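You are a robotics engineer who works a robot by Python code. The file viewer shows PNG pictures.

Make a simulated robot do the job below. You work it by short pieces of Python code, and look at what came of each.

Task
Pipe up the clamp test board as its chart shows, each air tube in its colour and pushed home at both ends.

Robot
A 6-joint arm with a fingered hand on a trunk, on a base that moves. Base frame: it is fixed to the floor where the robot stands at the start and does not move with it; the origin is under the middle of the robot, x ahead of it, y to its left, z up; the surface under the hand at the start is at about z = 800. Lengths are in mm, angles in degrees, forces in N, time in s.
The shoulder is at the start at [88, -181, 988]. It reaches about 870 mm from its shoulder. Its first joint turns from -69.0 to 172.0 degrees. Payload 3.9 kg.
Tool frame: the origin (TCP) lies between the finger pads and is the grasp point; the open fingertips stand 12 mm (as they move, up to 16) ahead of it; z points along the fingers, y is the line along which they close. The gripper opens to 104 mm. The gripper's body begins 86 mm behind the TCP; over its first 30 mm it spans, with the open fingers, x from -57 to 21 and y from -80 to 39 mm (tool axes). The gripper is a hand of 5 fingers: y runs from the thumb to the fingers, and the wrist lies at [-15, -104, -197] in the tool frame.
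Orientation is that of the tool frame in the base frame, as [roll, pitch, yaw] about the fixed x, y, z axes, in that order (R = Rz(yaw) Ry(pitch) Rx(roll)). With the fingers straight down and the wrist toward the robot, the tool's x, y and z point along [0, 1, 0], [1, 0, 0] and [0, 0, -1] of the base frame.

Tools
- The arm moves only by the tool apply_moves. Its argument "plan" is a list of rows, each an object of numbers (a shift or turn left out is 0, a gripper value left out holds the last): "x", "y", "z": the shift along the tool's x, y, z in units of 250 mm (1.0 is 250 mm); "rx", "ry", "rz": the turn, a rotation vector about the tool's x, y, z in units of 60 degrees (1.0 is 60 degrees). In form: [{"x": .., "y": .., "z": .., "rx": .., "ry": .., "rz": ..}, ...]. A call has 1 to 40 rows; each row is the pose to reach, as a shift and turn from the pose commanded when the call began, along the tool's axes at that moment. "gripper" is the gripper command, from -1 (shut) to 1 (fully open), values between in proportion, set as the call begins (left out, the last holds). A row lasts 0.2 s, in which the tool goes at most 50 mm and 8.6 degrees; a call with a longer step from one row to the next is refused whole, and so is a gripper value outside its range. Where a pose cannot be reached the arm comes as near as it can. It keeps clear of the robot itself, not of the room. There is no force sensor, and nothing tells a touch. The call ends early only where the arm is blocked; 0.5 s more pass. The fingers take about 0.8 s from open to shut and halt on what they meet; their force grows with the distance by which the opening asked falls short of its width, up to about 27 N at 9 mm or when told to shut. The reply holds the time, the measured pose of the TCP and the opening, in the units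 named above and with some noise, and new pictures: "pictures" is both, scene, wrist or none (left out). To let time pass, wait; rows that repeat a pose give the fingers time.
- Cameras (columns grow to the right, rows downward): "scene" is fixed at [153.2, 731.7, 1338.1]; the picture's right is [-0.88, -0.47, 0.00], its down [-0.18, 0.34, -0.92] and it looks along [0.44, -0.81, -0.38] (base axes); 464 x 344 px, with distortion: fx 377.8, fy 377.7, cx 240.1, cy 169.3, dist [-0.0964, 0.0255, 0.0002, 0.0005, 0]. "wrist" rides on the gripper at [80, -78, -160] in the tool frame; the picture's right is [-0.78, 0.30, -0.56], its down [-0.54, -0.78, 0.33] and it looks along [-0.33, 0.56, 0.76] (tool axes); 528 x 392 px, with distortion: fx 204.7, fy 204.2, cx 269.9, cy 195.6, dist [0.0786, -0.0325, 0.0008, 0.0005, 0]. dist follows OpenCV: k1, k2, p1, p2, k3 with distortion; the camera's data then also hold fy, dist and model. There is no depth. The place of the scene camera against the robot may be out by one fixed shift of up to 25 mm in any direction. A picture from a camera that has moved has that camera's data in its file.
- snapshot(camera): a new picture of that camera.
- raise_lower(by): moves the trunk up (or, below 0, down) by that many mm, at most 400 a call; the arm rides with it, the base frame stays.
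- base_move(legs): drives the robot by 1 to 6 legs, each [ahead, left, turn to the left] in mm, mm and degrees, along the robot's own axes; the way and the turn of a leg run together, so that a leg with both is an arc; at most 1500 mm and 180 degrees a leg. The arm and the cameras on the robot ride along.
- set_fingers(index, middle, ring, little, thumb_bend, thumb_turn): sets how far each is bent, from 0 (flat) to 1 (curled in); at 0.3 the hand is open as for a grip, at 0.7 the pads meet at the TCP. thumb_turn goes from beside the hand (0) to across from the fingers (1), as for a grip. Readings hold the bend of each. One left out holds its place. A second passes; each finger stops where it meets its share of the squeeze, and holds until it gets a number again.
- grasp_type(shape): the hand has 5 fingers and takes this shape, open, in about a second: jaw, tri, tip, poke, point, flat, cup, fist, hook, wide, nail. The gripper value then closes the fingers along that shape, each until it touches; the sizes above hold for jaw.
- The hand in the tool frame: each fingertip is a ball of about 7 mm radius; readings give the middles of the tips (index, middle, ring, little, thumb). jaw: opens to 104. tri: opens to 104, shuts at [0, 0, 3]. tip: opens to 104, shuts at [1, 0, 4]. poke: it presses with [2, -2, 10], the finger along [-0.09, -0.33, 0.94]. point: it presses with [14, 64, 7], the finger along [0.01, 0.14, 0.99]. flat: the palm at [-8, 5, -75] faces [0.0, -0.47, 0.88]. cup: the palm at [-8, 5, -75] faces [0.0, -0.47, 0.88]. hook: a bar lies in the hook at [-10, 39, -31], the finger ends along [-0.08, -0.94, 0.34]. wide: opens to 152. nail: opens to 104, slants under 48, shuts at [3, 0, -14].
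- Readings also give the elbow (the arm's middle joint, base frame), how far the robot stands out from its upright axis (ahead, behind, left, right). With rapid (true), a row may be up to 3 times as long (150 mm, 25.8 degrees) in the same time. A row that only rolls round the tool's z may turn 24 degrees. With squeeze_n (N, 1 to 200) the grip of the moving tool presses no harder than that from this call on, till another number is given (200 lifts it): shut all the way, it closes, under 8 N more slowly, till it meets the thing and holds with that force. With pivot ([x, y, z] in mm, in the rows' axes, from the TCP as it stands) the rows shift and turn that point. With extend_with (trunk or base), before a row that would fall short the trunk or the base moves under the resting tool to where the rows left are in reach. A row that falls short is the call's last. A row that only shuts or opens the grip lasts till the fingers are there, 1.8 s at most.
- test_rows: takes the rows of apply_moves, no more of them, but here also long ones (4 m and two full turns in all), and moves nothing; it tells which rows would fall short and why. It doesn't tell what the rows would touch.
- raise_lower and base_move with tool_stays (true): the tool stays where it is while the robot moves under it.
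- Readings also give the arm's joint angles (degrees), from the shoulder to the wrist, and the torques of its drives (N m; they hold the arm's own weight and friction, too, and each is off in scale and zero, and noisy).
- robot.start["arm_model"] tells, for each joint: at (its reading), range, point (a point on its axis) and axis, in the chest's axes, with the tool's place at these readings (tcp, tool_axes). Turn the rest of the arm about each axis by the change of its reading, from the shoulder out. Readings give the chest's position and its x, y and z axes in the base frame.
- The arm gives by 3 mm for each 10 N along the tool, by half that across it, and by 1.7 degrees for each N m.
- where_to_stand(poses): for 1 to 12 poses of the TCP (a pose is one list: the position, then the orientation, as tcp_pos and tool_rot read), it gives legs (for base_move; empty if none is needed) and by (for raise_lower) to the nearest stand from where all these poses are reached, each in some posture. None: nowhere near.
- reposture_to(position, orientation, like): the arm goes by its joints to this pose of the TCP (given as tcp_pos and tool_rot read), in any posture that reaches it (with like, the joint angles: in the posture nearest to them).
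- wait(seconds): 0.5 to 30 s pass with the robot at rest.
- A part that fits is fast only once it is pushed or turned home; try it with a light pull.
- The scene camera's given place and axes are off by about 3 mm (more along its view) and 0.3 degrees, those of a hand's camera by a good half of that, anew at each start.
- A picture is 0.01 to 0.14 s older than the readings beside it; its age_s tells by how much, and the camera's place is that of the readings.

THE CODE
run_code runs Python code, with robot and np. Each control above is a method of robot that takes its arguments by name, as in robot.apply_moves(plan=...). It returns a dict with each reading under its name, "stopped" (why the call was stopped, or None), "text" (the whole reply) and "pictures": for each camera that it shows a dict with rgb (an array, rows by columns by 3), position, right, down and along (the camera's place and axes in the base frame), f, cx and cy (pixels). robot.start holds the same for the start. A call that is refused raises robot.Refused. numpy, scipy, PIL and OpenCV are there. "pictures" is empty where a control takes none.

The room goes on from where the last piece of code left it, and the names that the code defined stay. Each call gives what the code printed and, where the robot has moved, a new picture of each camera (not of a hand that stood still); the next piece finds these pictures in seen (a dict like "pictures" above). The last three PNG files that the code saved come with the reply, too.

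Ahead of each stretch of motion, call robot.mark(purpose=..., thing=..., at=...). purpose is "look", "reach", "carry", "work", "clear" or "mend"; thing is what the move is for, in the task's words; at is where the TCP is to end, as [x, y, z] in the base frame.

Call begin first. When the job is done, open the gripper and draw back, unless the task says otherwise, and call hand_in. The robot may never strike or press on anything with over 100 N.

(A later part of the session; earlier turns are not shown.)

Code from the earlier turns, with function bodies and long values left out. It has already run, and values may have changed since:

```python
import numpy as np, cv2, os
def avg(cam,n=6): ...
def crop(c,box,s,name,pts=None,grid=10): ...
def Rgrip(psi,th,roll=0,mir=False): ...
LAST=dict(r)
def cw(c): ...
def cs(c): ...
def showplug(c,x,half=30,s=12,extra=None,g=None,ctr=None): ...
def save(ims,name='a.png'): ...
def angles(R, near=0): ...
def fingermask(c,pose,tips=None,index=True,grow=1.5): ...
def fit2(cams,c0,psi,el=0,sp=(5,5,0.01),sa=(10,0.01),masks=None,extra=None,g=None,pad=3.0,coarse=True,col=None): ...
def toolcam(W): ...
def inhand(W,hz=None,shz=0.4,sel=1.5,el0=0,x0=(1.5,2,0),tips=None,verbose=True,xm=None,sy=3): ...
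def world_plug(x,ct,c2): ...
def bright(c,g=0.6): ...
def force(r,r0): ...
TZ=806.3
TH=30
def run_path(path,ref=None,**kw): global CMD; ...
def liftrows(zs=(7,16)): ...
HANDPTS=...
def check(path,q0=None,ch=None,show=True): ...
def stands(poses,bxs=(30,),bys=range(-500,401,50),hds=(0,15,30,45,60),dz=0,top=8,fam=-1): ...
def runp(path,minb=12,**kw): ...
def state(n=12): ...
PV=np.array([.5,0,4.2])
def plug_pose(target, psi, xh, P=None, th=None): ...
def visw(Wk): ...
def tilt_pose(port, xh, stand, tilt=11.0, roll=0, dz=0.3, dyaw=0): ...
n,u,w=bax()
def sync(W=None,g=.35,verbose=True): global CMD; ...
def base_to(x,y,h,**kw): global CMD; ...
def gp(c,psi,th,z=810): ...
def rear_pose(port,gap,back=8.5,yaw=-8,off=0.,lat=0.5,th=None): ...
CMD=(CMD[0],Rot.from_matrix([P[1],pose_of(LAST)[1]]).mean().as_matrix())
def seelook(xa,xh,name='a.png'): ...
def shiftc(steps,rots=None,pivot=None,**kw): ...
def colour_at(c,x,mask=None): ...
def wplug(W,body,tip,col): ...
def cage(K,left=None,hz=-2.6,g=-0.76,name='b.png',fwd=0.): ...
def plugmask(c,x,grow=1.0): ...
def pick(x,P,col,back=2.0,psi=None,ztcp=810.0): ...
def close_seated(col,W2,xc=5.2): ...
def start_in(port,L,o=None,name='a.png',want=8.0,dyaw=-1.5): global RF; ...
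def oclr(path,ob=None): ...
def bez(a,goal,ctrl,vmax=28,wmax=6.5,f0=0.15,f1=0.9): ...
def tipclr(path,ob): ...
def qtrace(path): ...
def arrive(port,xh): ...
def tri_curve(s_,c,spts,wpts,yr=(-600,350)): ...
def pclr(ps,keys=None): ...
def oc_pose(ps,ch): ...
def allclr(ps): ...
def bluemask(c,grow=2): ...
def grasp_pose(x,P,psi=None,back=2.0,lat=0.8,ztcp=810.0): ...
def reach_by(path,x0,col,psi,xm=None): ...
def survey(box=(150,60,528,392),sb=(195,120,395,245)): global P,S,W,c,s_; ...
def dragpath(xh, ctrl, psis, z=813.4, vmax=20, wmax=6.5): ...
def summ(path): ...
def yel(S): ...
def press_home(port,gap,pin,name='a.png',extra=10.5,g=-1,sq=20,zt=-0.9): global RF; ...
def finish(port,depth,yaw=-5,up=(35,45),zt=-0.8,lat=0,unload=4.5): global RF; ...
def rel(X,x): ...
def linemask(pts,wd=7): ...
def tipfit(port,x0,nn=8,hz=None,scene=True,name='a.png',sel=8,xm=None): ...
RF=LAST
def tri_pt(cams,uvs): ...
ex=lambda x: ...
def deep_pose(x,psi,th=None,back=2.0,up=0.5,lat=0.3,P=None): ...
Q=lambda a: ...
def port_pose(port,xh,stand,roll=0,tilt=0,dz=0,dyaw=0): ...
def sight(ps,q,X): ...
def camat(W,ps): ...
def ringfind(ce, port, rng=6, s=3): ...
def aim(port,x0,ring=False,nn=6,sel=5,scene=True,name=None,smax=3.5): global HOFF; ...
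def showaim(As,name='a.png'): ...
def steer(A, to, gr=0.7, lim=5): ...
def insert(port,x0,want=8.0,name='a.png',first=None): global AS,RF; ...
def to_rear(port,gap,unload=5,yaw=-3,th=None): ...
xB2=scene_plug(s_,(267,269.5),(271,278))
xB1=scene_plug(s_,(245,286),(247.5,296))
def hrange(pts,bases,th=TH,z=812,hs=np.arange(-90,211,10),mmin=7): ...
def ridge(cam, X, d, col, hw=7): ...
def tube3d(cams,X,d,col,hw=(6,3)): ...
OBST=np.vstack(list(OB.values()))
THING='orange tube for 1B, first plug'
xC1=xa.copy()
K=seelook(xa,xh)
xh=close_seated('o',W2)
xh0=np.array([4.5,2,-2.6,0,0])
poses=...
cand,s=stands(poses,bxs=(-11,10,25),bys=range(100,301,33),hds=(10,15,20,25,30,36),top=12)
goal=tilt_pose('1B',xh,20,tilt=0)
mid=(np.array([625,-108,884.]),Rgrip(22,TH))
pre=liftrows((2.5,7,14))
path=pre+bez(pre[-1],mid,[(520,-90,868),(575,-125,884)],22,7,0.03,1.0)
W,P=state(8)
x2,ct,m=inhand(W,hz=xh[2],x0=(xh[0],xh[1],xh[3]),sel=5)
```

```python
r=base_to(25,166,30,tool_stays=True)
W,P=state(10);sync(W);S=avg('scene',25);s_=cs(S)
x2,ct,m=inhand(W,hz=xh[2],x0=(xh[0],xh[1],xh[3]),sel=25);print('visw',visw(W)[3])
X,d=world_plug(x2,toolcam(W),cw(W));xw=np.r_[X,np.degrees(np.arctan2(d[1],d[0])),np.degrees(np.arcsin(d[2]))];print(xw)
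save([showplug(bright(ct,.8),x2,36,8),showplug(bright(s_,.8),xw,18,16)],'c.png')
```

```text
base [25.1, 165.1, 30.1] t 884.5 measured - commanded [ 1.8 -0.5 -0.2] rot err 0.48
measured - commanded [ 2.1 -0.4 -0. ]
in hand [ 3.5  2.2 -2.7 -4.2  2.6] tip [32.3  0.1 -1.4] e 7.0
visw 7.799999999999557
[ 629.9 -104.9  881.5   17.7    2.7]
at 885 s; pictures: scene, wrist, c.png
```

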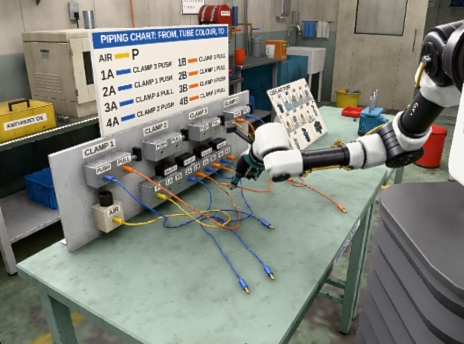

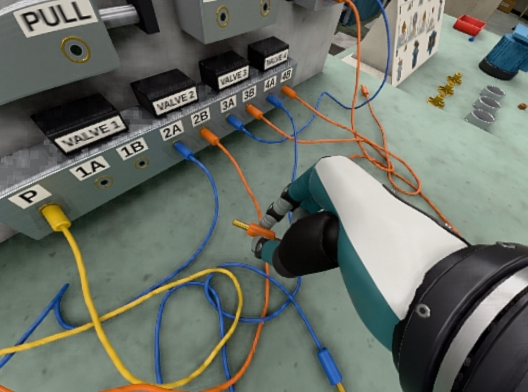

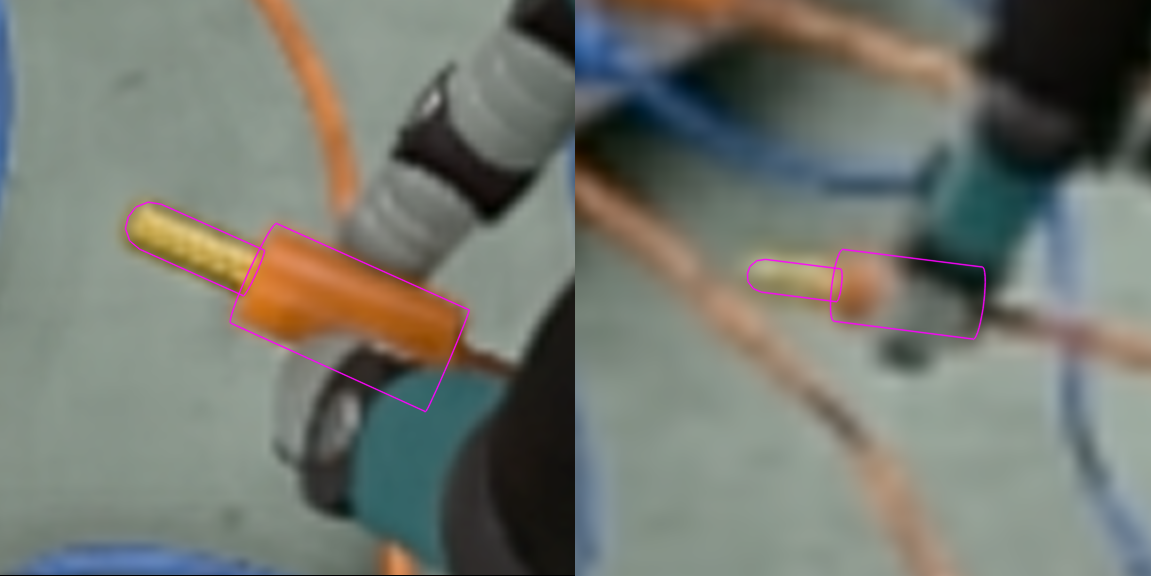

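```python
xh=x2.copy();xh[4]=2.0
goal=tilt_pose('1B',xh,20,tilt=0,dz=0)
path=bez(CMD,goal,[(670,-100,882),(715,-86,862)],24,6,0.0,0.8)
assert summ(path);print(allclr(tilt_pose('1B',xh,-12,tilt=0,dz=0)))
robot.mark(purpose='carry',thing=THING+' to port 1B',at=goal[0].round(0).tolist())
r=runp(path,minb=8)
A=insert('1B',xh)
```

```text
rows 7 ikerr 0.0 margin 30 sv 69 dq 10 board 40 table 62 q end [ 28.  24.   0.  58. -22. -78. 120.]
obst 13.0 pin 40
([37.0, 24.0, 0.0, 44.0, -25.0, -72.0, 120.0], 'mg 42 sv 61 board 8 table 46', {0: (18, [779.0, -134.0, 855.0]), 2: (11, [779.0, -134.0, 855.0]), 19: (12, [700.0, 85.0, 929.0])})
rows 7 ikerr 0.0 margin 30 sv 69 dq 10 board 40 table 62 q end [ 28.  24.   0.  58. -22. -78. 120.]
t 886.4 tcp [749.8, -85.5, 858.9] rot [-179.5, -26.0, 1.3] open 9.9 stopped None
  q [27.6, 24.3, 0.0, 59.5, -21.7, -79.3, 120.2] base [25.1, 165.1, 30.1] trunk [-384.0, 73.0]
  bend [0.67, 1.0, 1.0, 1.0, 0.67, 1.0] tips [[1.4, 11.4, 3.6], [-8.0, -2.4, -59.3], [-24.6, -3.5, -65.3], [-36.4, -5.3, -69.6], [1.9, -11.4, 2.2]]
ring [-1.6 -2.6] 0.63 0.78 hand off [0.8 0.5 0. ]
in hand [ 3.9  1.9 -2.7 -5.1  4.7] e 6.3 tip [-18.4   0.4   1.8] yaw -0.9 el 2.6 visw 7.3 centre [0.9 0.6]
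pin above fit -1.1 mm (contrast 28)
   with scene: tip [-18.4  -0.1   0.7] yaw -1.5 el 1.2
in hand [ 3.8  2.1 -2.7 -4.6  3.5] e 6.2 tip [-3.5  1.5  0.6] yaw 0.7 el 0.8 visw 7.1 centre [1.2 0.3]
pin above fit 0.1 mm (contrast 29)
   with scene: tip [-3.5  1.6  0.8] yaw 0.7 el 1.0
in hand [ 3.2  2.3 -2.7 -2.8  3.4] e 5.6 tip [ 3.6 -0.2 -1.3] yaw 2.5 el 0.7 visw 7.1 centre [-1.4 -1.7]
F [-0.6  0.6  0.3]
in hand [ 1.5  2.  -2.7 -1.   3.1] e 6.1 tip [ 4.6 -0.1 -0.5] yaw 4.1 el 0.3 visw 6.9 centre [-2.  -0.7]
F [5.7 2.  0.5] [0.8, 9.5, 4.5] [-1.4, -10.7, 2.5]
in hand [-0.9  2.5 -2.7 -0.2  4.3] e 6.1 tip [5.8 0.9 0.2] yaw 4.9 el 1.5 visw 6.8 centre [-1.3 -0.5]
F [ 8.   1.  -0.7] [0.7, 9.6, 3.0] [-2.1, -9.3, 1.8]
in hand [-2.9  3.3 -2.7 -0.2  4.4] e 2.6 tip [ 9.2  3.4 -0.5] yaw 5.1 el 1.7 visw 4.7 centre [ 1.1 -1.3]
F [0.4 0.1 0. ] [1.0, 6.9, 3.8] [1.5, -7.7, 3.0]
at 891 s; pictures: scene, wrist, a.png
```

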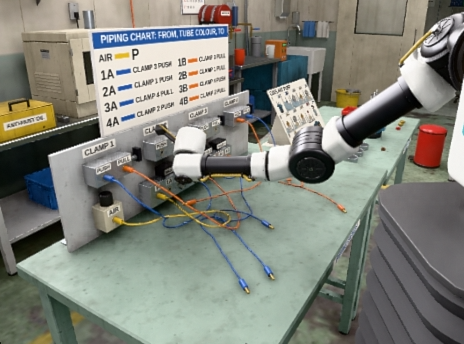

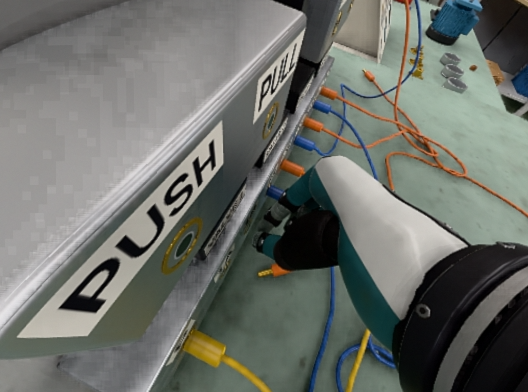

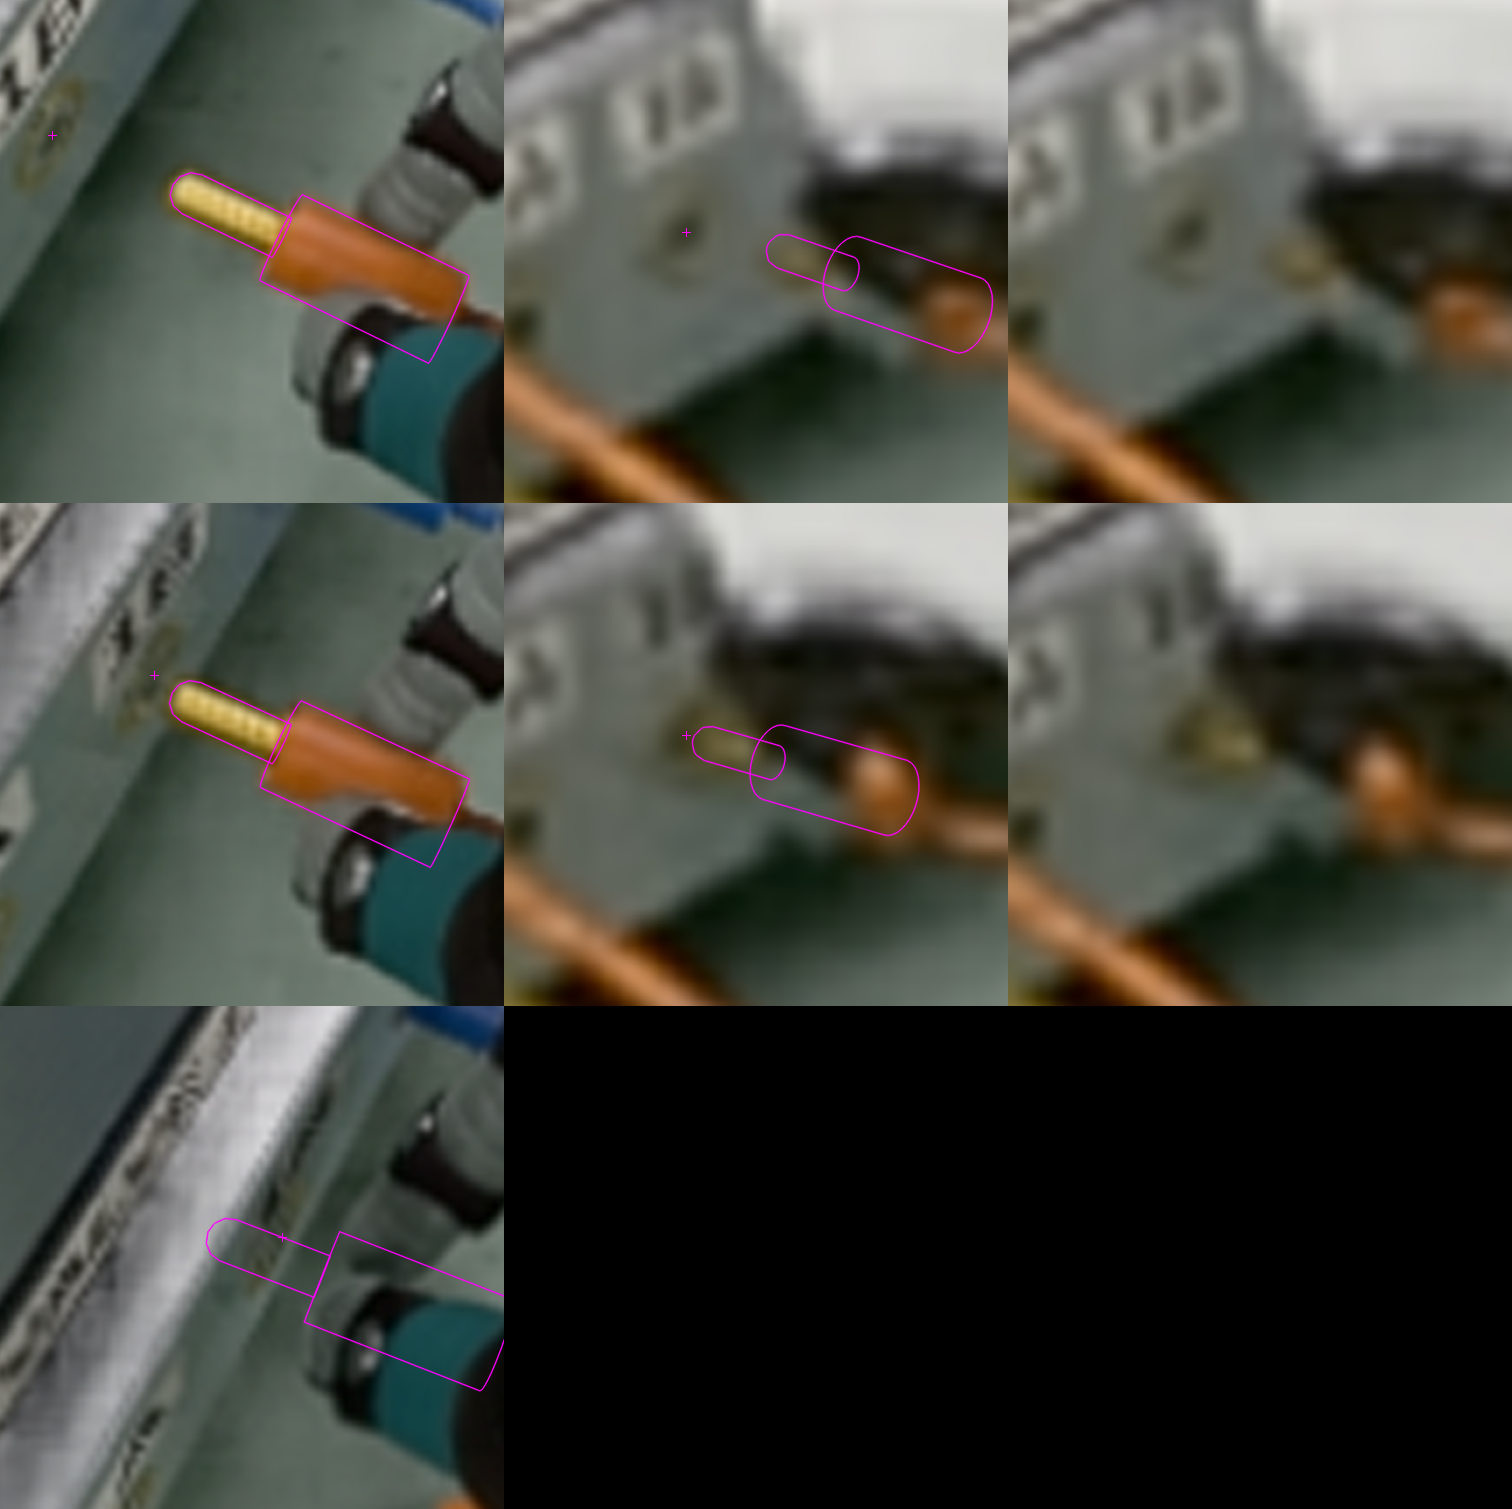

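```python
W,P=state(12);S=avg('scene',30);c=cw(W);s_=cs(S)
xf=wplug(W,(281,269),(260,274),'o')
save([showplug(bright(c,.7),xf,60,7),crop(bright(s_,.8),(150,160,260,240),8,None,None,10)],'a.png');print(P[0])
```

```text
plug [749.8 -80.3  37.8] sd [1.  1.3 3.8] e 3.7 colour None !!! NOT FOUND
[782.7 -89.3 855.8]
at 892 s; pictures: a.png
```

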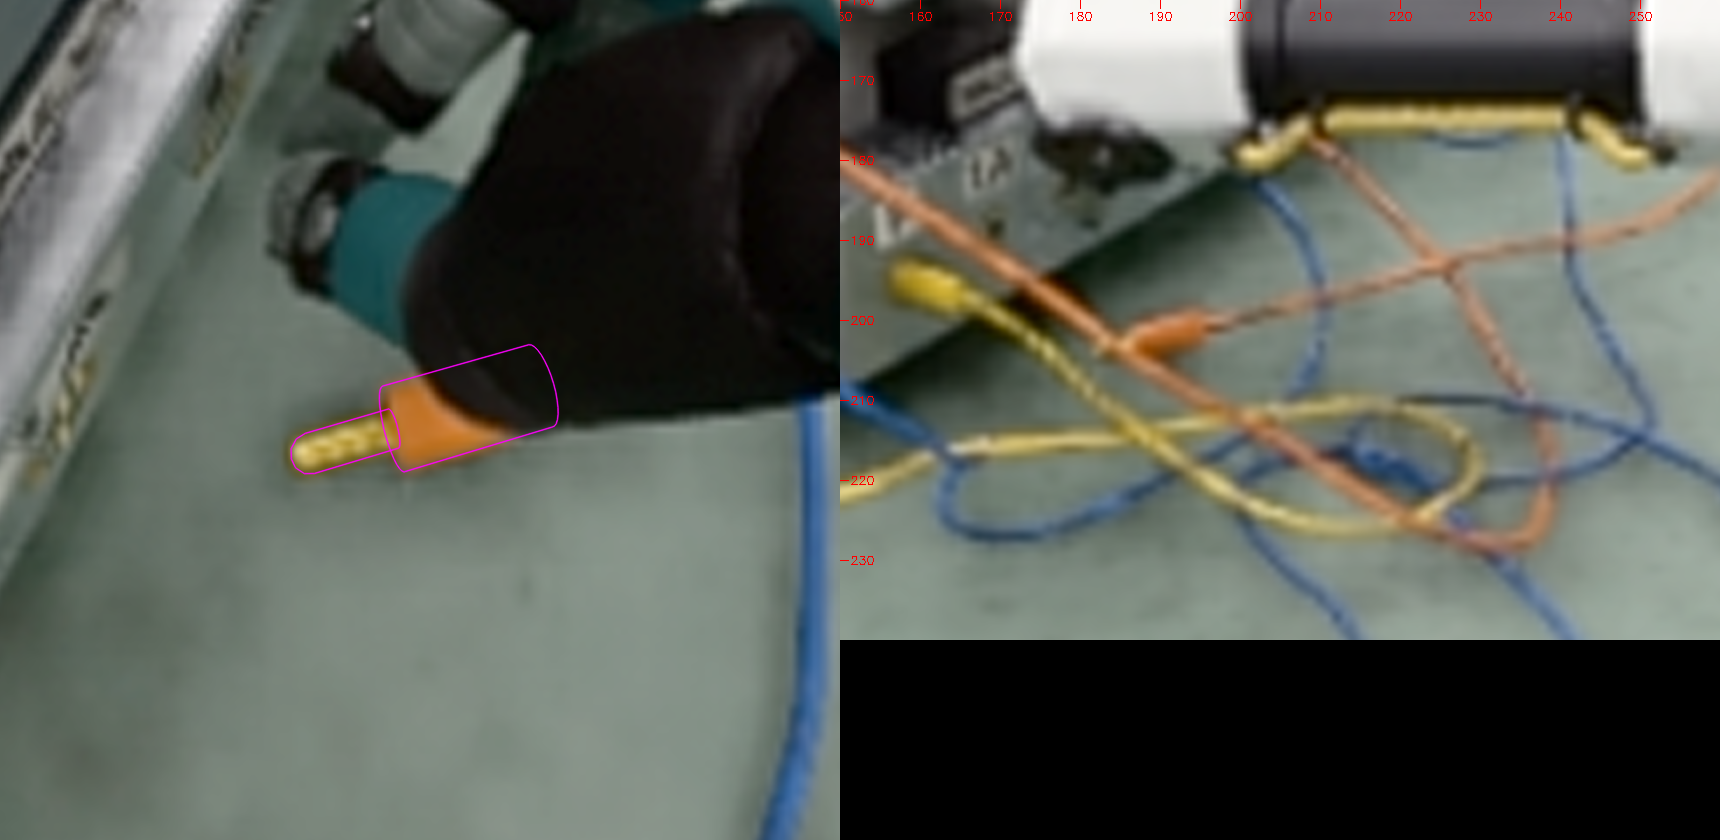

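```python
for h in (0,10,20,30,38):
    print(h,allclr(gp(xf,h,TH,810)))
b=[(25.1,165.1,30.1)]
for y in (-150,-100,-50,0,50):
    print(y,end=' ');hrange([(x_,y) for x_ in (400,450,500,550,600)],b,z=850,mmin=10)
print(HANDPTS.round(0))
```

```text
0 ([29.0, 21.0, 0.0, 47.0, -27.0, -70.0, 129.0], 'mg 43 sv 68 board 40 table -1', {3: (-1, [732.0, -130.0, 850.0]), 5: (7, [717.0, -121.0, 843.0]), 6: (1, [702.0, -111.0, 836.0]), 7: (-3, [693.0, -97.0, 828.0]), 19: (-1, [672.0, 57.0, 898.0])})
10 ([24.0, 23.0, 0.0, 55.0, -23.0, -65.0, 120.0], 'mg 46 sv 79 board 38 table -1', {3: (-2, [741.0, -131.0, 852.0]), 5: (8, [717.0, -121.0, 843.0]), 6: (2, [709.0, -116.0, 840.0]), 7: (-5, [697.0, -105.0, 832.0]), 19: (10, [661.0, 46.0, 886.0])})
20 ([19.0, 26.0, 0.0, 60.0, -18.0, -59.0, 112.0], 'mg 49 sv 85 board 34 table -1', {3: (-1, [751.0, -132.0, 853.0]), 5: (10, [724.0, -126.0, 847.0]), 6: (4, [709.0, -116.0, 840.0]), 7: (-2, [702.0, -111.0, 836.0])})
30 ([16.0, 29.0, 0.0, 64.0, -11.0, -53.0, 103.0], 'mg 52 sv 85 board 27 table -1', {3: (1, [760.0, -133.0, 854.0]), 5: (12, [741.0, -131.0, 852.0]), 6: (7, [717.0, -121.0, 843.0]), 7: (3, [709.0, -116.0, 840.0]), 9: (18, [703.0, -37.0, 825.0])})
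38 ([13.0, 31.0, 0.0, 65.0, -4.0, -49.0, 95.0], 'mg 54 sv 81 board 22 table -1', {3: (4, [760.0, -133.0, 854.0]), 5: (12, [741.0, -131.0, 852.0]), 6: (9, [724.0, -126.0, 847.0]), 7: (6, [717.0, -121.0, 843.0]), 9: (17, [698.0, -45.0, 823.0])})
-150 (25.1, 165.1, 30.1) -10..0,210..210 | -10..0,180..200 | -10..10,160..180 | -10..10,140..150 | -20..30,120..130
-100 (25.1, 165.1, 30.1) -10..20,200..210 | -10..20,180..200 | -10..30,160..180 | -10..30,140..170 | -10..50,120..140
-50 (25.1, 165.1, 30.1) -10..40,190..200 | -10..40,170..190 | -10..40,150..180 | -10..50,130..170 | -10..70,110..150
0 (25.1, 165.1, 30.1) -10..60,180..200 | -10..60,160..190 | -10..60,140..180 | -10..80,130..170 | -10..160
50 (25.1, 165.1, 30.1) 40..80,160..190 | 10..90,150..190 | -10..180 | -10..170 | -10..170
[[   0.   20.    4.    8.]
 [   0.  -20.    3.    8.]
 [   3.   33.  -13.    9.]
 [   8.   42.  -38.   11.]
 [  12.   20.  -85.   13.]
 [  -9.   28.  -33.   10.]
 [ -27.   25.  -36.   10.]
 [ -41.   17.  -47.   10.]
 [ -45.   10.  -90.   14.]
 [   5.  -36.  -20.   10.]
 [   8.  -50.  -60.   15.]
 [   8.  -45. -105.   18.]
 [ -15.  -50. -130.   42.]
 [  80.  -78. -160.   20.]
 [ -15. -104. -197.   55.]]
at 892 s; pictures: none, as the robot has not moved
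```

```python
goal=gp(xf,33,TH,836)
path=bez(CMD,goal,[(760,-86,860),(747,-80,856)],14,6.5,0.15,0.95)
print(oclr(path).round(0));assert summ(path)
robot.mark(purpose='mend',thing=THING+', fallen below port 1B',at=gp(xf,33,TH,810)[0].round(0).tolist())
r=runp(path,minb=6,gripper=-0.52)
W,P=state(8);c=cw(W);m=fingermask(c,P)
x,sd,e=fit2([c],[xf[0],xf[1],TZ],xf[3],masks=[m]);print('plug',x,'e %.1f'%e,sd,colour_at(c,x));sync(W)
save([showplug(bright(c,.8),x,60,8)],'b.png')
```

```text
[12. 13. 14. 13. 11.  4. -1.]
rows 7 ikerr 0.0 margin 42 sv 65 dq 10 board 12 table 40 q end [ 14.  32.   0.  70.  -6. -56.  99.]
obst -1.0 pin 49
rows 7 ikerr 0.0 margin 42 sv 65 dq 10 board 12 table 40 q end [ 14.  32.   0.  70.  -6. -56.  99.]
t 894.1 tcp [749.8, -81.2, 836.9] rot [179.9, -28.4, 32.9] open 25.3 stopped None
  q [13.1, 31.8, 0.0, 71.6, -6.1, -57.2, 99.6] base [25.1, 165.1, 30.1] trunk [-384.0, 73.0]
  bend [0.6, 0.93, 0.95, 0.96, 0.6, 1.0] tips [[0.4, 18.9, 3.6], [-7.9, -2.9, -46.4], [-25.3, -7.4, -55.5], [-36.4, -8.0, -61.5], [0.4, -20.5, 2.6]]
plug [750.3 -79.3 806.3  39.7  -0. ] e 6.8 [0.1 0.1 0.  0.3 0. ] o
measured - commanded [1.4 0.8 0.6]
at 894 s; pictures: scene, wrist, b.png
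```

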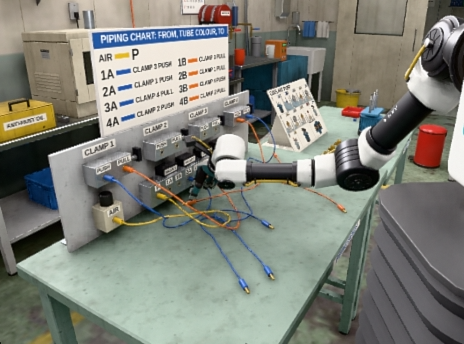

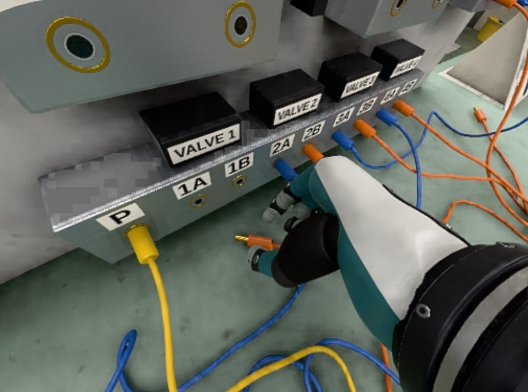

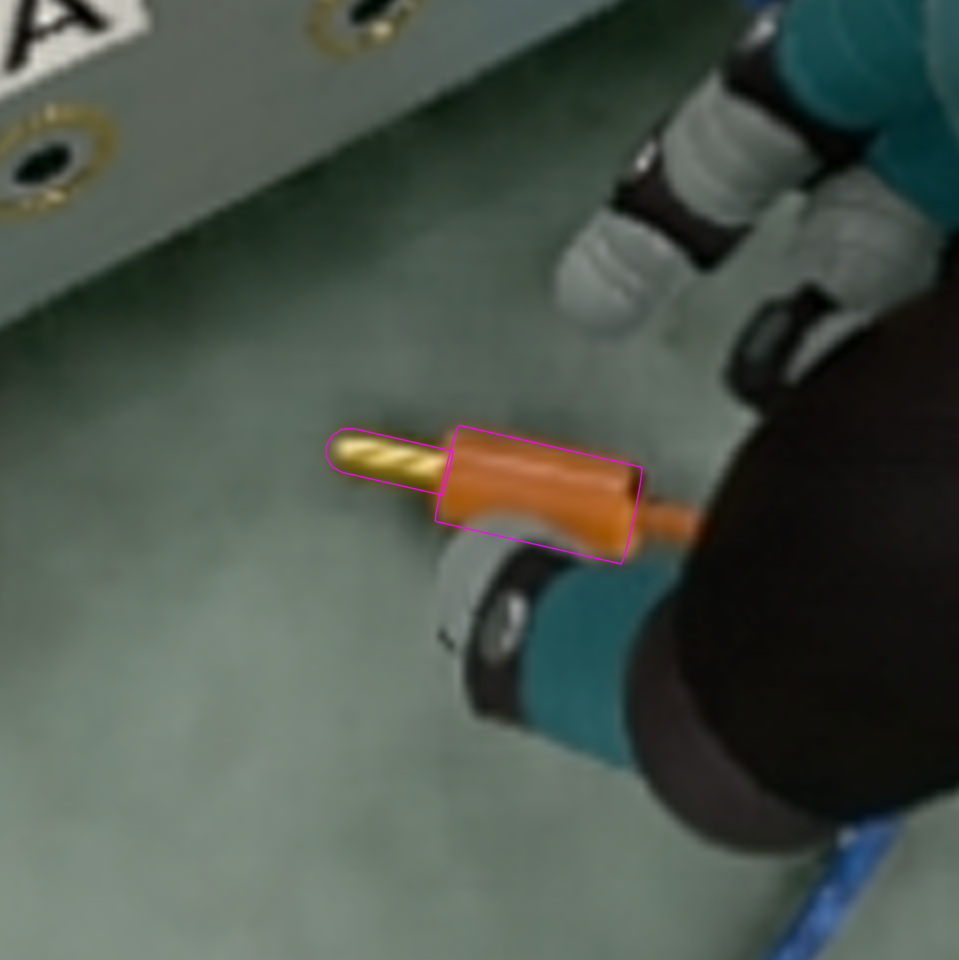

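```python
xh,W,P=pick(x,P,'o',back=3.5,psi=38)
xa=K['xa'].copy()
goal=plug_pose(np.r_[xa[:2],819.05+4.5],xa[3]-22,xh)
pre=liftrows((2.5,6,12))
best=None
for c1,c2 in [((690,-90,870),(590,30,880)),((680,-60,875),(590,60,880)),((680,-60,875),(600,90,875)),((660,-60,875),(570,90,875))]:
  for f0,f1 in ((0.05,0.8),(0.2,0.8),(0.1,.7),(0.25,.9)):
    path=pre+bez(pre[-1],goal,[c1,c2,(520,-50,845)],18,6.5,f0,f1);o,q=check(path,show=False)
    print(c1,c2,f0,f1,len(path),o[:,0].max().round(1),o[:,1].min().round(0),o[:,2].min().round(0),o[:,3].max().round(0),oclr(path)[5:].min().round(0),q.round(0))
```

```text
in hand [ 4.5  3.2 -5.9  1.  -0.2] tip [33.4  3.7 -6. ] e 7.0
visw 7.6 z 812.3 812.2754354534923 [1.3, 8.1, 5.7] [1.1, -12.7, 2.9]
(690, -90, 870) (590, 30, 880) 0.05 0.8 24 0.0 30.0 33.0 14.0 14.0 [-30.  77.   0.  88. 134. -41. -46.]
(690, -90, 870) (590, 30, 880) 0.2 0.8 26 0.0 30.0 30.0 17.0 14.0 [-30.  77.   0.  88. 134. -41. -46.]
(690, -90, 870) (590, 30, 880) 0.1 0.7 26 0.0 30.0 33.0 13.0 14.0 [-30.  77.   0.  88. 134. -41. -46.]
(690, -90, 870) (590, 30, 880) 0.25 0.9 25 0.0 29.0 15.0 32.0 14.0 [-30.  77.   0.  88. 134. -41. -46.]
(680, -60, 875) (590, 60, 880) 0.05 0.8 24 0.0 30.0 33.0 13.0 8.0 [-30.  77.   0.  88. 134. -41. -46.]
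(680, -60, 875) (590, 60, 880) 0.2 0.8 26 0.0 30.0 33.0 15.0 9.0 [-30.  77.   0.  88. 134. -41. -46.]
(680, -60, 875) (590, 60, 880) 0.1 0.7 26 0.0 30.0 33.0 12.0 7.0 [-30.  77.   0.  88. 134. -41. -46.]
(680, -60, 875) (590, 60, 880) 0.25 0.9 26 0.0 30.0 20.0 25.0 10.0 [-30.  77.   0.  88. 134. -41. -46.]
(680, -60, 875) (600, 90, 875) 0.05 0.8 25 0.0 30.0 33.0 11.0 0.0 [-30.  77.   0.  88. 134. -41. -46.]
(680, -60, 875) (600, 90, 875) 0.2 0.8 27 0.0 30.0 33.0 14.0 2.0 [-30.  77.   0.  88. 134. -41. -46.]
(680, -60, 875) (600, 90, 875) 0.1 0.7 27 0.0 30.0 33.0 11.0 -2.0 [-30.  77.   0.  88. 134. -41. -46.]
(680, -60, 875) (600, 90, 875) 0.25 0.9 26 0.0 30.0 25.0 21.0 4.0 [-30.  77.   0.  88. 134. -41. -46.]
(660, -60, 875) (570, 90, 875) 0.05 0.8 25 0.0 30.0 33.0 11.0 3.0 [-30.  77.   0.  88. 134. -41. -46.]
(660, -60, 875) (570, 90, 875) 0.2 0.8 27 0.0 30.0 33.0 14.0 4.0 [-30.  77.   0.  88. 134. -41. -46.]
(660, -60, 875) (570, 90, 875) 0.1 0.7 27 0.0 30.0 33.0 11.0 2.0 [-30.  77.   0.  88. 134. -41. -46.]
(660, -60, 875) (570, 90, 875) 0.25 0.9 26 0.0 30.0 22.0 23.0 6.0 [-30.  77.   0.  88. 134. -41. -46.]
at 897 s; pictures: scene, wrist, c.png
```

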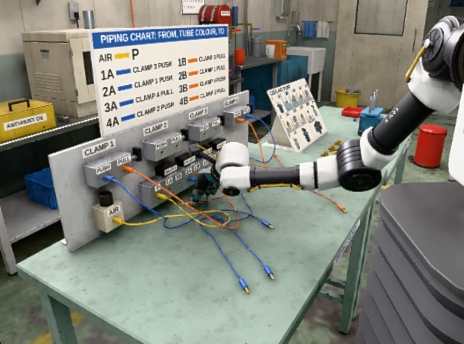

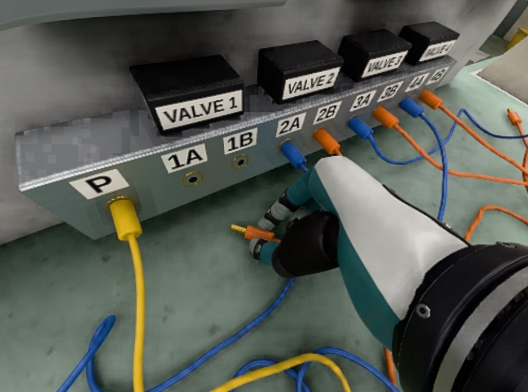

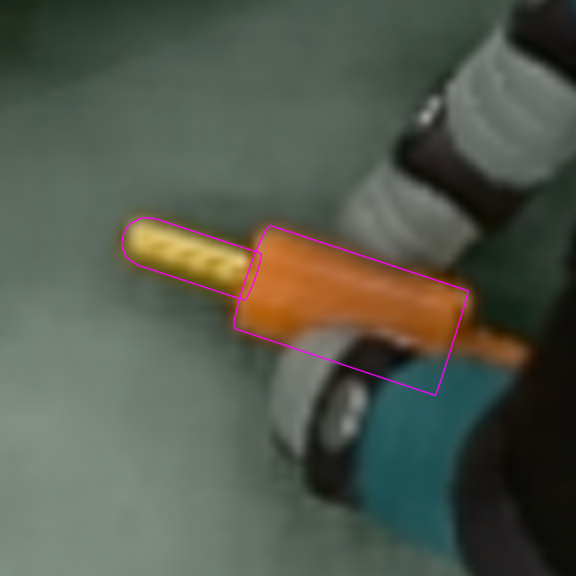

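```python
goal=plug_pose(np.r_[xa[:2],819.05+4.5],xa[3]-21,xh)
path=pre+bez(pre[-1],goal,[(690,-90,866),(590,20,876),(520,-55,845)],18,6.5,0.05,0.8)
print(oclr(path).round(0),np.round(tipclr(path,OBST)))
robot.mark(purpose='mend',thing=THING+', onto a rest for a deeper grip',at=goal[0].round(0).tolist())
r=runp(path,minb=8)
K=seelook(xa,xh)
```

```text
[ 0. -1. -1. -6.  6. 13. 18. 22. 24. 24. 26. 25. 25. 26. 29. 24. 17. 16. 21. 31. 39. 41. 41. 40.] [74 74 73 66 50 35 25 23 30 40 38 37 28 20 18 23 33 44 56 69 79 87 92 94]
rows 24 ikerr 0.0 margin 31 sv 34 dq 14 board 23 table 16 q end [-29.  76.   0.  87. 133. -42. -46.]
t 902.2 tcp [512.2, -75.3, 829.9] rot [179.5, -28.1, 135.9] open 2.8 stopped None
  q [-30.5, 77.9, 0.0, 88.4, 135.7, -40.1, -47.6] base [25.1, 165.1, 30.1] trunk [-384.0, 73.0]
  bend [0.67, 0.98, 1.0, 1.0, 0.68, 1.0] tips [[1.3, 9.1, 5.0], [-7.9, -3.1, -55.2], [-25.2, -5.6, -61.1], [-37.0, -4.9, -68.0], [-0.1, -12.6, 4.3]]
visw 7.8 anvil [506.6 -76.6 157.9] sd [0.2 0.3] held [507.8 -72.9 822.2] 136.8 | ahead 0.3 left -3.9 z 829.9 828.1676919177568 829.4845677569658
at 902 s; pictures: scene, wrist, a.png
```

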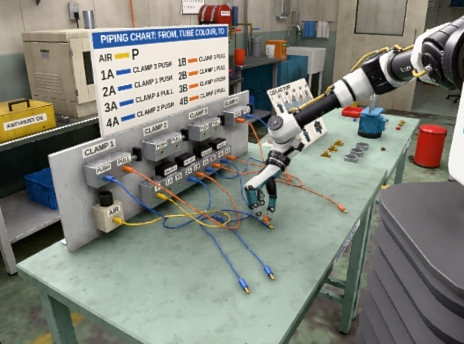

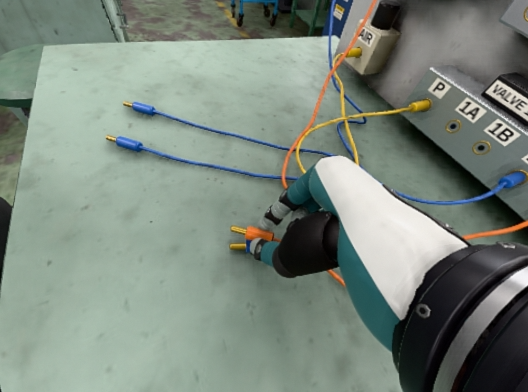

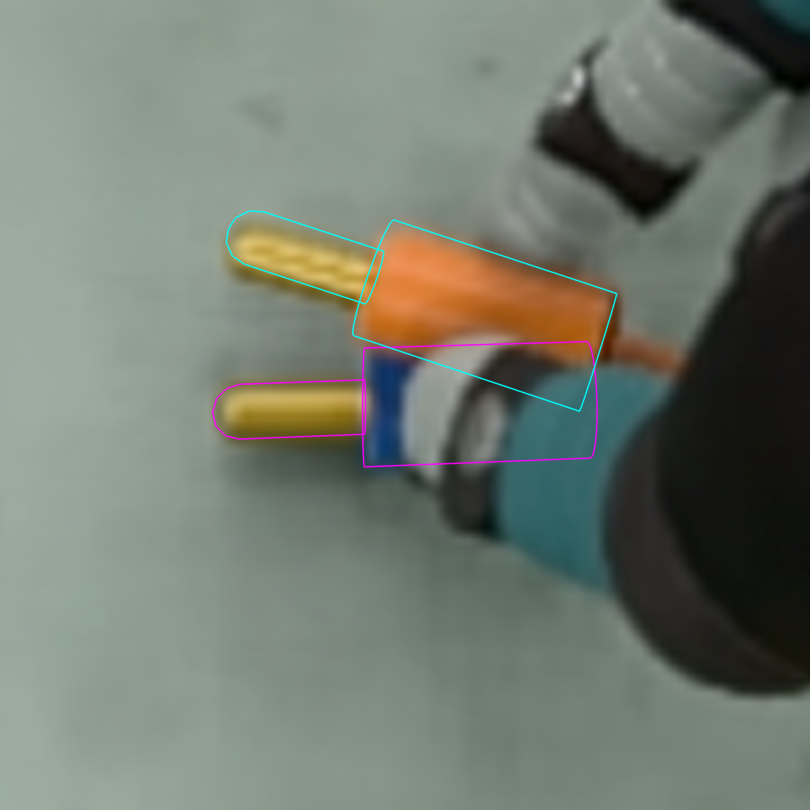

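```python
z2,W2=cage(K,left=-3.5,hz=-1.9)
```

```text
contact z 824.6 (expected 825.0) -> hz -1.7 [0.3, 12.6, 4.6] [0.1, -14.6, 2.0] visw 12.4
at 906 s; pictures: scene, wrist, b.png
```

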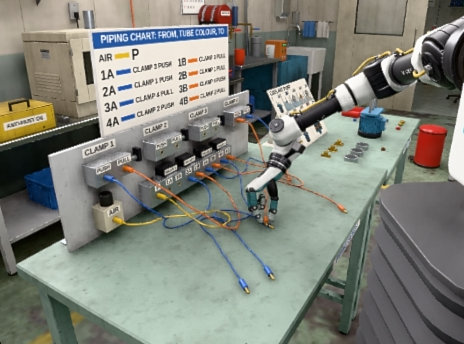

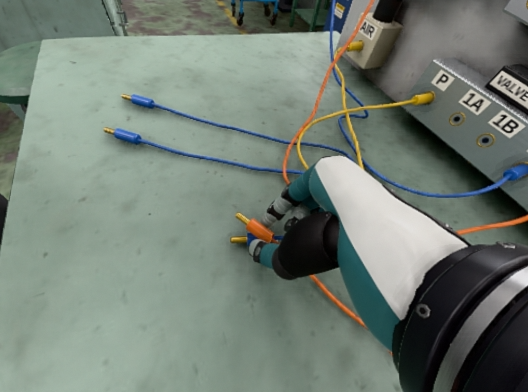

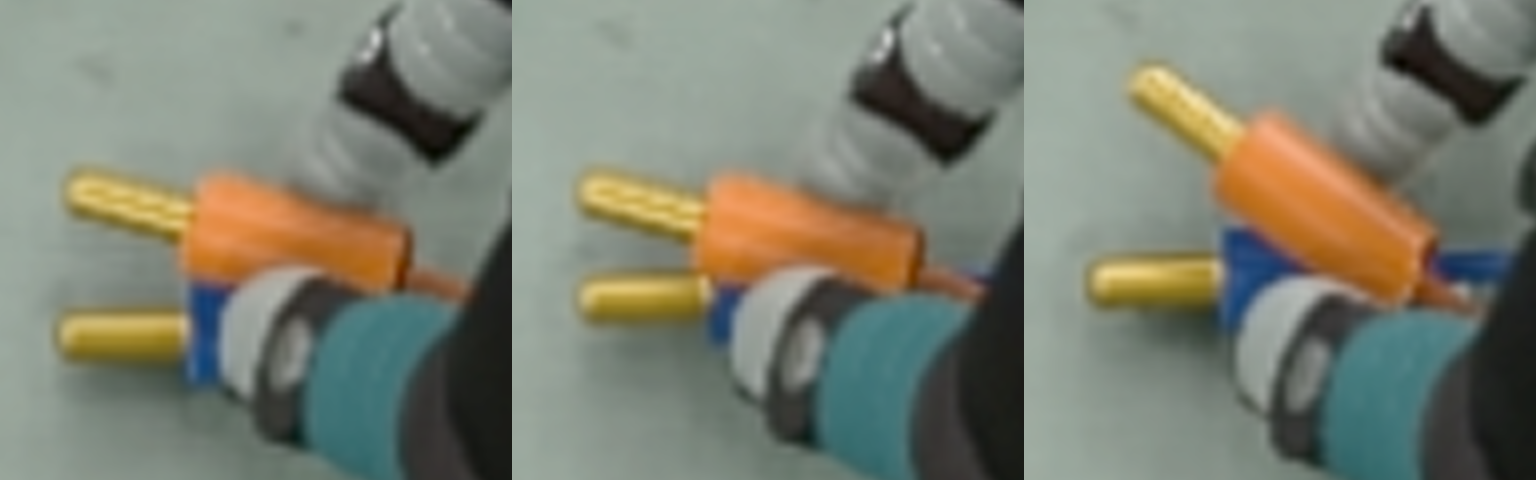

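```python
W,P=state(10);S=avg('scene',25);s_=cs(S)
x2,ct,m=inhand(W,hz=-1.7,x0=(4,1,-18),sel=25)
X,d=world_plug(x2,toolcam(W),cw(W));xw=np.r_[X,np.degrees(np.arctan2(d[1],d[0])),np.degrees(np.arcsin(d[2]))];print(xw)
save([showplug(bright(ct,.8),x2,36,8),showplug(bright(s_,.8),xw,18,16)],'c.png')
```

```text
in hand [  5.    0.6  -1.7 -17.6   2.8] tip [32.6 -8.1 -0.3] e 11.1
[507.  -74.6 818.7 118.3   3.1]
at 906 s; pictures: c.png
```

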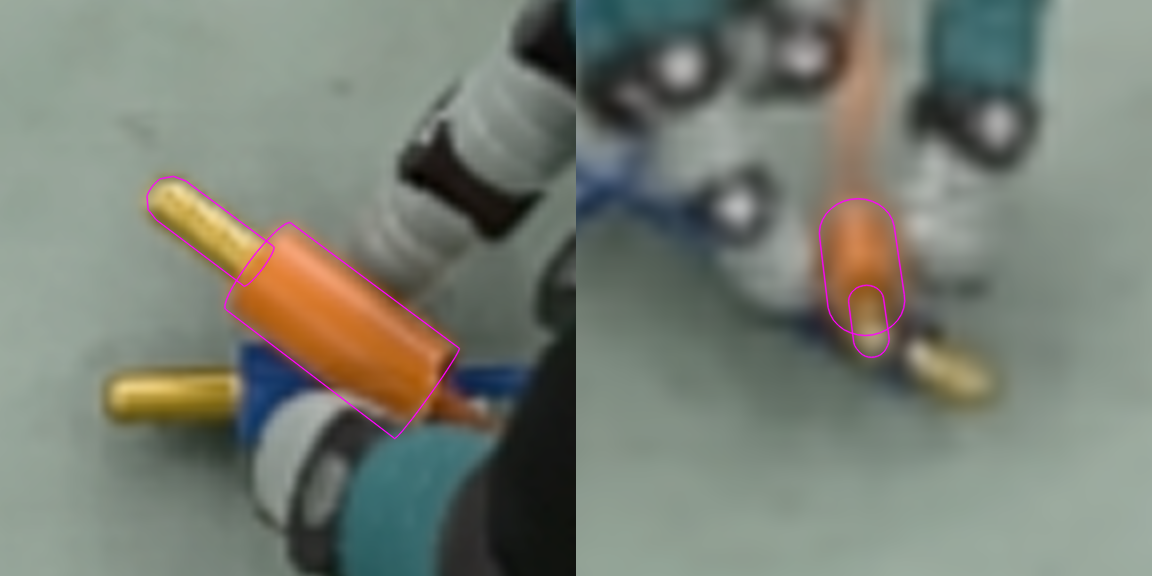

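```python
r=shiftc([(0,0,0),(0,0,0)],[(-4,0),(-8,0)],PV)
xh=close_seated('o',W2);print(xh)
```

```text
in hand [ 4.8  1.1 -1.9 -2.1 -0. ] tip [33.7  0.  -2. ] e 10.8
hz -2.0 [1.0, 9.4, 4.0] [-1.1, -12.3, 2.4] visw 10.3
[ 4.8  1.1 -1.9 -2.1 -0. ]
at 908 s; pictures: scene, wrist, b.png
```

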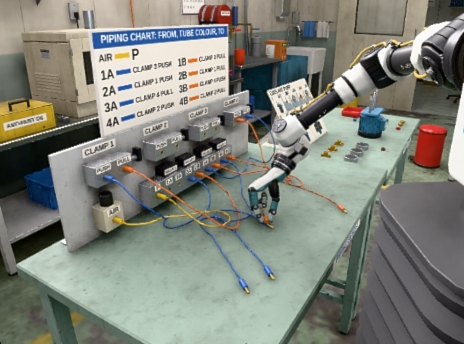

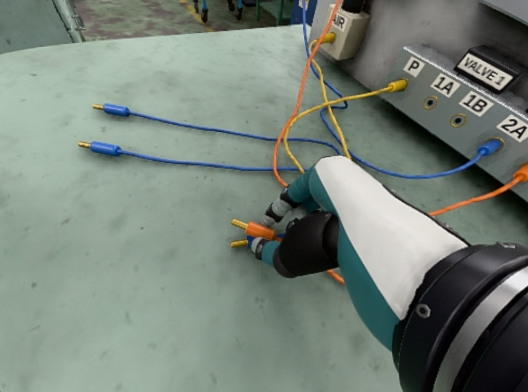

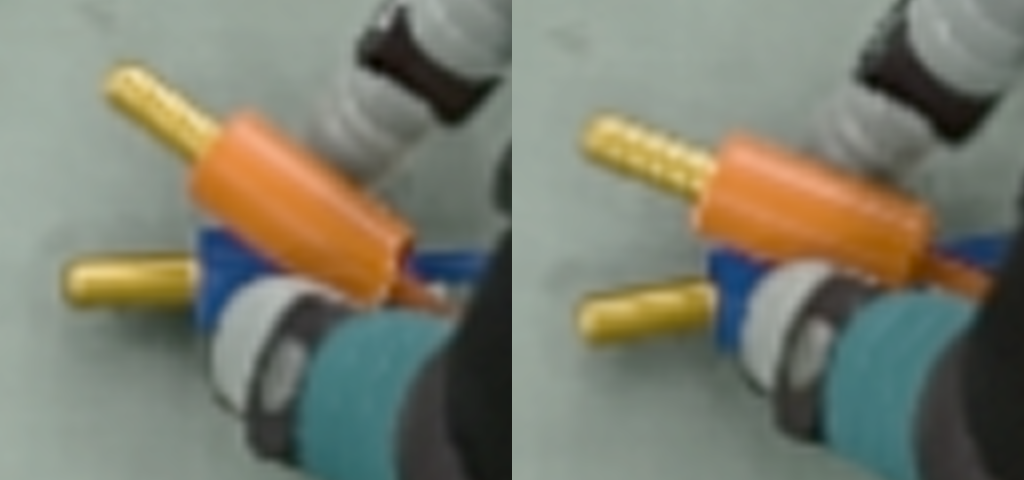

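```python
def insert(port,x0,want=8.0,name='a.png',first=None,gr=.7):
    global RF,AS
    AS=[]
    try:
        A=first or aim(port,x0,ring=True,sel=8);AS.append(A);assert 6.8<A['vw']<11.3 and A['e']<15 and np.abs(A['o'][1:]).max()<9,'look at the plug'
        r=steer(A,-3.2,gr=gr);A=aim(port,A['x']);AS.append(A);assert 6.8<A['vw']<11.3 and np.abs(A['o'][1:]).max()<2.6,'aim again'
        RF=LAST;o=A['o'];x=A['x'];robot.mark(purpose='work',thing='push the plug into port '+port,at=(CMD[0]+13*n).round(0).tolist())
        T=3.0-o[0];r=shiftc([(min(1.,T*.2),-o[1]*.8,-o[2]*.8),(T*.6,-o[1]*.8,-o[2]*.8),(T,-o[1]*.8,-o[2]*.8)])
        A=aim(port,x,scene=False);AS.append(A);F=force(r,RF);print('F',F);assert A['o'][0]>1.5 and abs(A['x'][0]-x[0])<1.5 and F[0]<4,'not in the mouth'
        for T in (4.5,4.0,3.5):
            c_=-np.clip(A['cen'][1:]-A['o'][1:],-2,2)*.7+[.6,0]
            r=shiftc([(T*f,c_[0]*min(1,1.5*f),c_[1]*min(1,1.5*f)) for f in (.5,1)]);A=aim(port,A['x'],scene=False,sel=3);AS.append(A);print('F',force(r,RF),r['fingertips'][0],r['fingertips'][4])
            if A['o'][0]>want or not 7.0<A['vw']<11.5 or A['x'][0]<x[0]-3.2:break
    finally:
        if AS:showaim([AS[0]]+AS[1:2]+AS[2:][-1:],name)
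    return A
xg=xh.copy();xg[3]*=.5
goal=tilt_pose('1B',xg,20,tilt=0,dz=0)
pre=liftrows((2.5,7,14))
for c0,c1,c2,f0,f1 in [((520,-50,860),(590,30,885),(690,-95,875),.12,.85),((520,-30,865),(590,40,890),(680,-100,875),.15,.85),((520,-30,865),(600,50,890),(670,-110,875),.18,.85)]:
    path=pre+bez(pre[-1],goal,[c0,c1,c2],22,7,f0,f1);check(path);print(oclr(path).round(0),min(tipclr(path,OBST)))
```

```text
rows 27 ikerr 0.0 margin -123 sv 5 dq 17 board 43 table 28 q end [-86. 148.   0.  50. 287.  40. -23.]
[38. 42. 48. 50. 48. 41. 35. 30. 29. 28. 29. 32. 34. 30. 24. 19. 12.  1.  7.  7.  2. -0.  3. 13. 13. 25. 32.] 25
rows 27 ikerr 0.0 margin -123 sv 6 dq 12 board 43 table 28 q end [-86. 148.   0.  50. 287.  40. -23.]
[38. 42. 48. 51. 50. 46. 40. 35. 30. 27. 27. 29. 33. 32. 26. 21. 10.  0.  8. 10.  4.  2.  2. 11. 12. 25. 32.] 24
rows 28 ikerr 0.0 margin -123 sv 7 dq 14 board 43 table 28 q end [-86. 148.   0.  50. 287.  40. -23.]
[38. 42. 48. 50. 50. 46. 39. 34. 29. 26. 25. 27. 32. 33. 29. 23. 18. 11.  1.  5.  7.  3.  1.  3. 12. 13. 25. 32.] 23
at 908 s; pictures: none, as the robot has not moved
```

```python
print(LAST['joint angles'])
res=[]
for c0 in [(520,-30,865),(540,0,870),(530,20,870)]:
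  for c1 in [(590,40,890),(620,30,895),(600,70,895)]:
    for c2 in [(680,-110,885),(660,-130,885)]:
      for f0,f1 in ((.25,.85),(.32,.85),(.38,.9),(.3,.75)):
        path=pre+bez(pre[-1],goal,[c0,c1,c2],22,7,f0,f1);o,q=check(path,show=False)
        if o[:,1].min()>5:res.append((o[:,2].min(),o[:,3].max(),oclr(path).min(),min(tipclr(path,OBST)),len(path),c0,c1,c2,f0,f1))
for r_ in sorted(res,key=lambda t:-min(t[0],t[2]+15))[:12]:print(np.round(r_[:5]),r_[5:])
```

```text
[-36.8, 81.1, 0.0, 89.2, 146.2, -31.1, -50.8]
[19. 19. 13. 26. 30.] ((540, 0, 870), (620, 30, 895), (680, -110, 885), 0.32, 0.85)
[19. 25. 13. 25. 29.] ((540, 0, 870), (620, 30, 895), (680, -110, 885), 0.25, 0.85)
[19. 23. 13. 25. 31.] ((540, 0, 870), (620, 30, 895), (680, -110, 885), 0.3, 0.75)
[19. 17. 13. 28. 30.] ((540, 0, 870), (620, 30, 895), (680, -110, 885), 0.38, 0.9)
[19. 21. 11. 31. 30.] ((540, 0, 870), (620, 30, 895), (660, -130, 885), 0.32, 0.85)
[19. 24. 11. 29. 31.] ((540, 0, 870), (620, 30, 895), (660, -130, 885), 0.3, 0.75)
[19. 19. 11. 33. 30.] ((540, 0, 870), (620, 30, 895), (660, -130, 885), 0.38, 0.9)
[19. 17. 13. 21. 30.] ((540, 0, 870), (600, 70, 895), (680, -110, 885), 0.32, 0.85)
[19. 21. 13. 20. 29.] ((540, 0, 870), (600, 70, 895), (680, -110, 885), 0.25, 0.85)
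[19. 16. 13. 22. 30.] ((540, 0, 870), (600, 70, 895), (680, -110, 885), 0.38, 0.9)
[19. 20. 13. 20. 31.] ((540, 0, 870), (600, 70, 895), (680, -110, 885), 0.3, 0.75)
[19. 22. 12. 25. 29.] ((540, 0, 870), (600, 70, 895), (660, -130, 885), 0.25, 0.85)
at 908 s; pictures: none, as the robot has not moved
```

```python
path=pre+bez(pre[-1],goal,[(540,0,870),(620,30,895),(680,-110,885)],22,7.5,.35,.88);qtrace(path[::2])
robot.mark(purpose='carry',thing=THING+' to port 1B',at=goal[0].round(0).tolist())
r=run_path(path[:3]);print(r['joint angles'])
W,P=state(4);vw=visw(W)[3];print('visw',vw)
assert 8.3<vw<11 and r['joint angles'][4]<156
r=runp(path[3:],minb=8,gripper=-1,squeeze_n=9)
A=aim('1B',xh,ring=True,sel=8);showaim([A],'a.png')
```

```text
[509. -80. 824.] [128.  28.   0.] [-36.  81.   0.  89. 144. -32. -49.] [ 0. 20. 26.  2.]
[509. -80. 836.] [128.  28.   0.] [-40.  86.   0.  89. 156. -31. -57.] [ 0.  8. 19. 12.]
[524. -52. 848.] [128.  28.   0.] [-35.  84.   0.  94. 141. -28. -41.] [ 0. 23. 20. 15.]
[553. -25. 865.] [128.  28.   0.] [-23.  75.   0.  96. 114. -36. -20.] [ 0. 43. 34. 27.]
[588. -19. 876.] [122.  28.  -0.] [-16.  70.   0.  95. 101. -39.  -7.] [ 0. 49. 44. 13.]
[608. -24. 879.] [107.  28.  -0.] [-22.  71.   0. 100.  81. -26.  23.] [ 0. 44. 34. 30.]
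[624. -30. 881.] [92. 28. -0.] [-25.  67.   0. 103.  48. -26.  60.] [ 0. 41. 33. 37.]
[637. -38. 881.] [77. 28. -0.] [-22.  60.   0. 103.  27. -35.  82.] [ 0. 41. 45. 23.]
[649. -45. 881.] [62. 28. -0.] [-16.  52.   0. 103.  15. -48.  94.] [ 0. 41. 62. 13.]
[661. -54. 880.] [47. 28. -0.] [ -9.  43.   0. 102.   5. -61. 101.] [ 0. 42. 76. 13.]
[673. -62. 879.] [32. 28. -0.] [ -1.  35.   0.  97.  -5. -72. 106.] [ 0. 43. 86. 11.]
[687. -72. 876.] [17. 28. -0.] [  8.  29.   0.  88. -13. -80. 113.] [ 0. 35. 94.  9.]
[706. -82. 871.] [ 2. 28. -0.] [ 18.  25.   0.  75. -21. -85. 121.] [ 0. 30. 94. 13.]
[739. -88. 860.] [-2. 28. -0.] [ 26.  24.   0.  61. -24. -80. 124.] [ 0. 35. 83. 15.]
[-41.5, 87.6, 0.0, 88.5, 160.7, -30.1, -59.9]
visw 10.299999999999415
Traceback (most recent call last):
  File "code488", line 5, in <module>
    assert 8.3<vw<11 and r['joint angles'][4]<156
           ^^^^^^^^^^^^^^^^^^^^^^^^^^^^^^^^^^^^^^
AssertionError
at 909 s; pictures: scene, wrist
```

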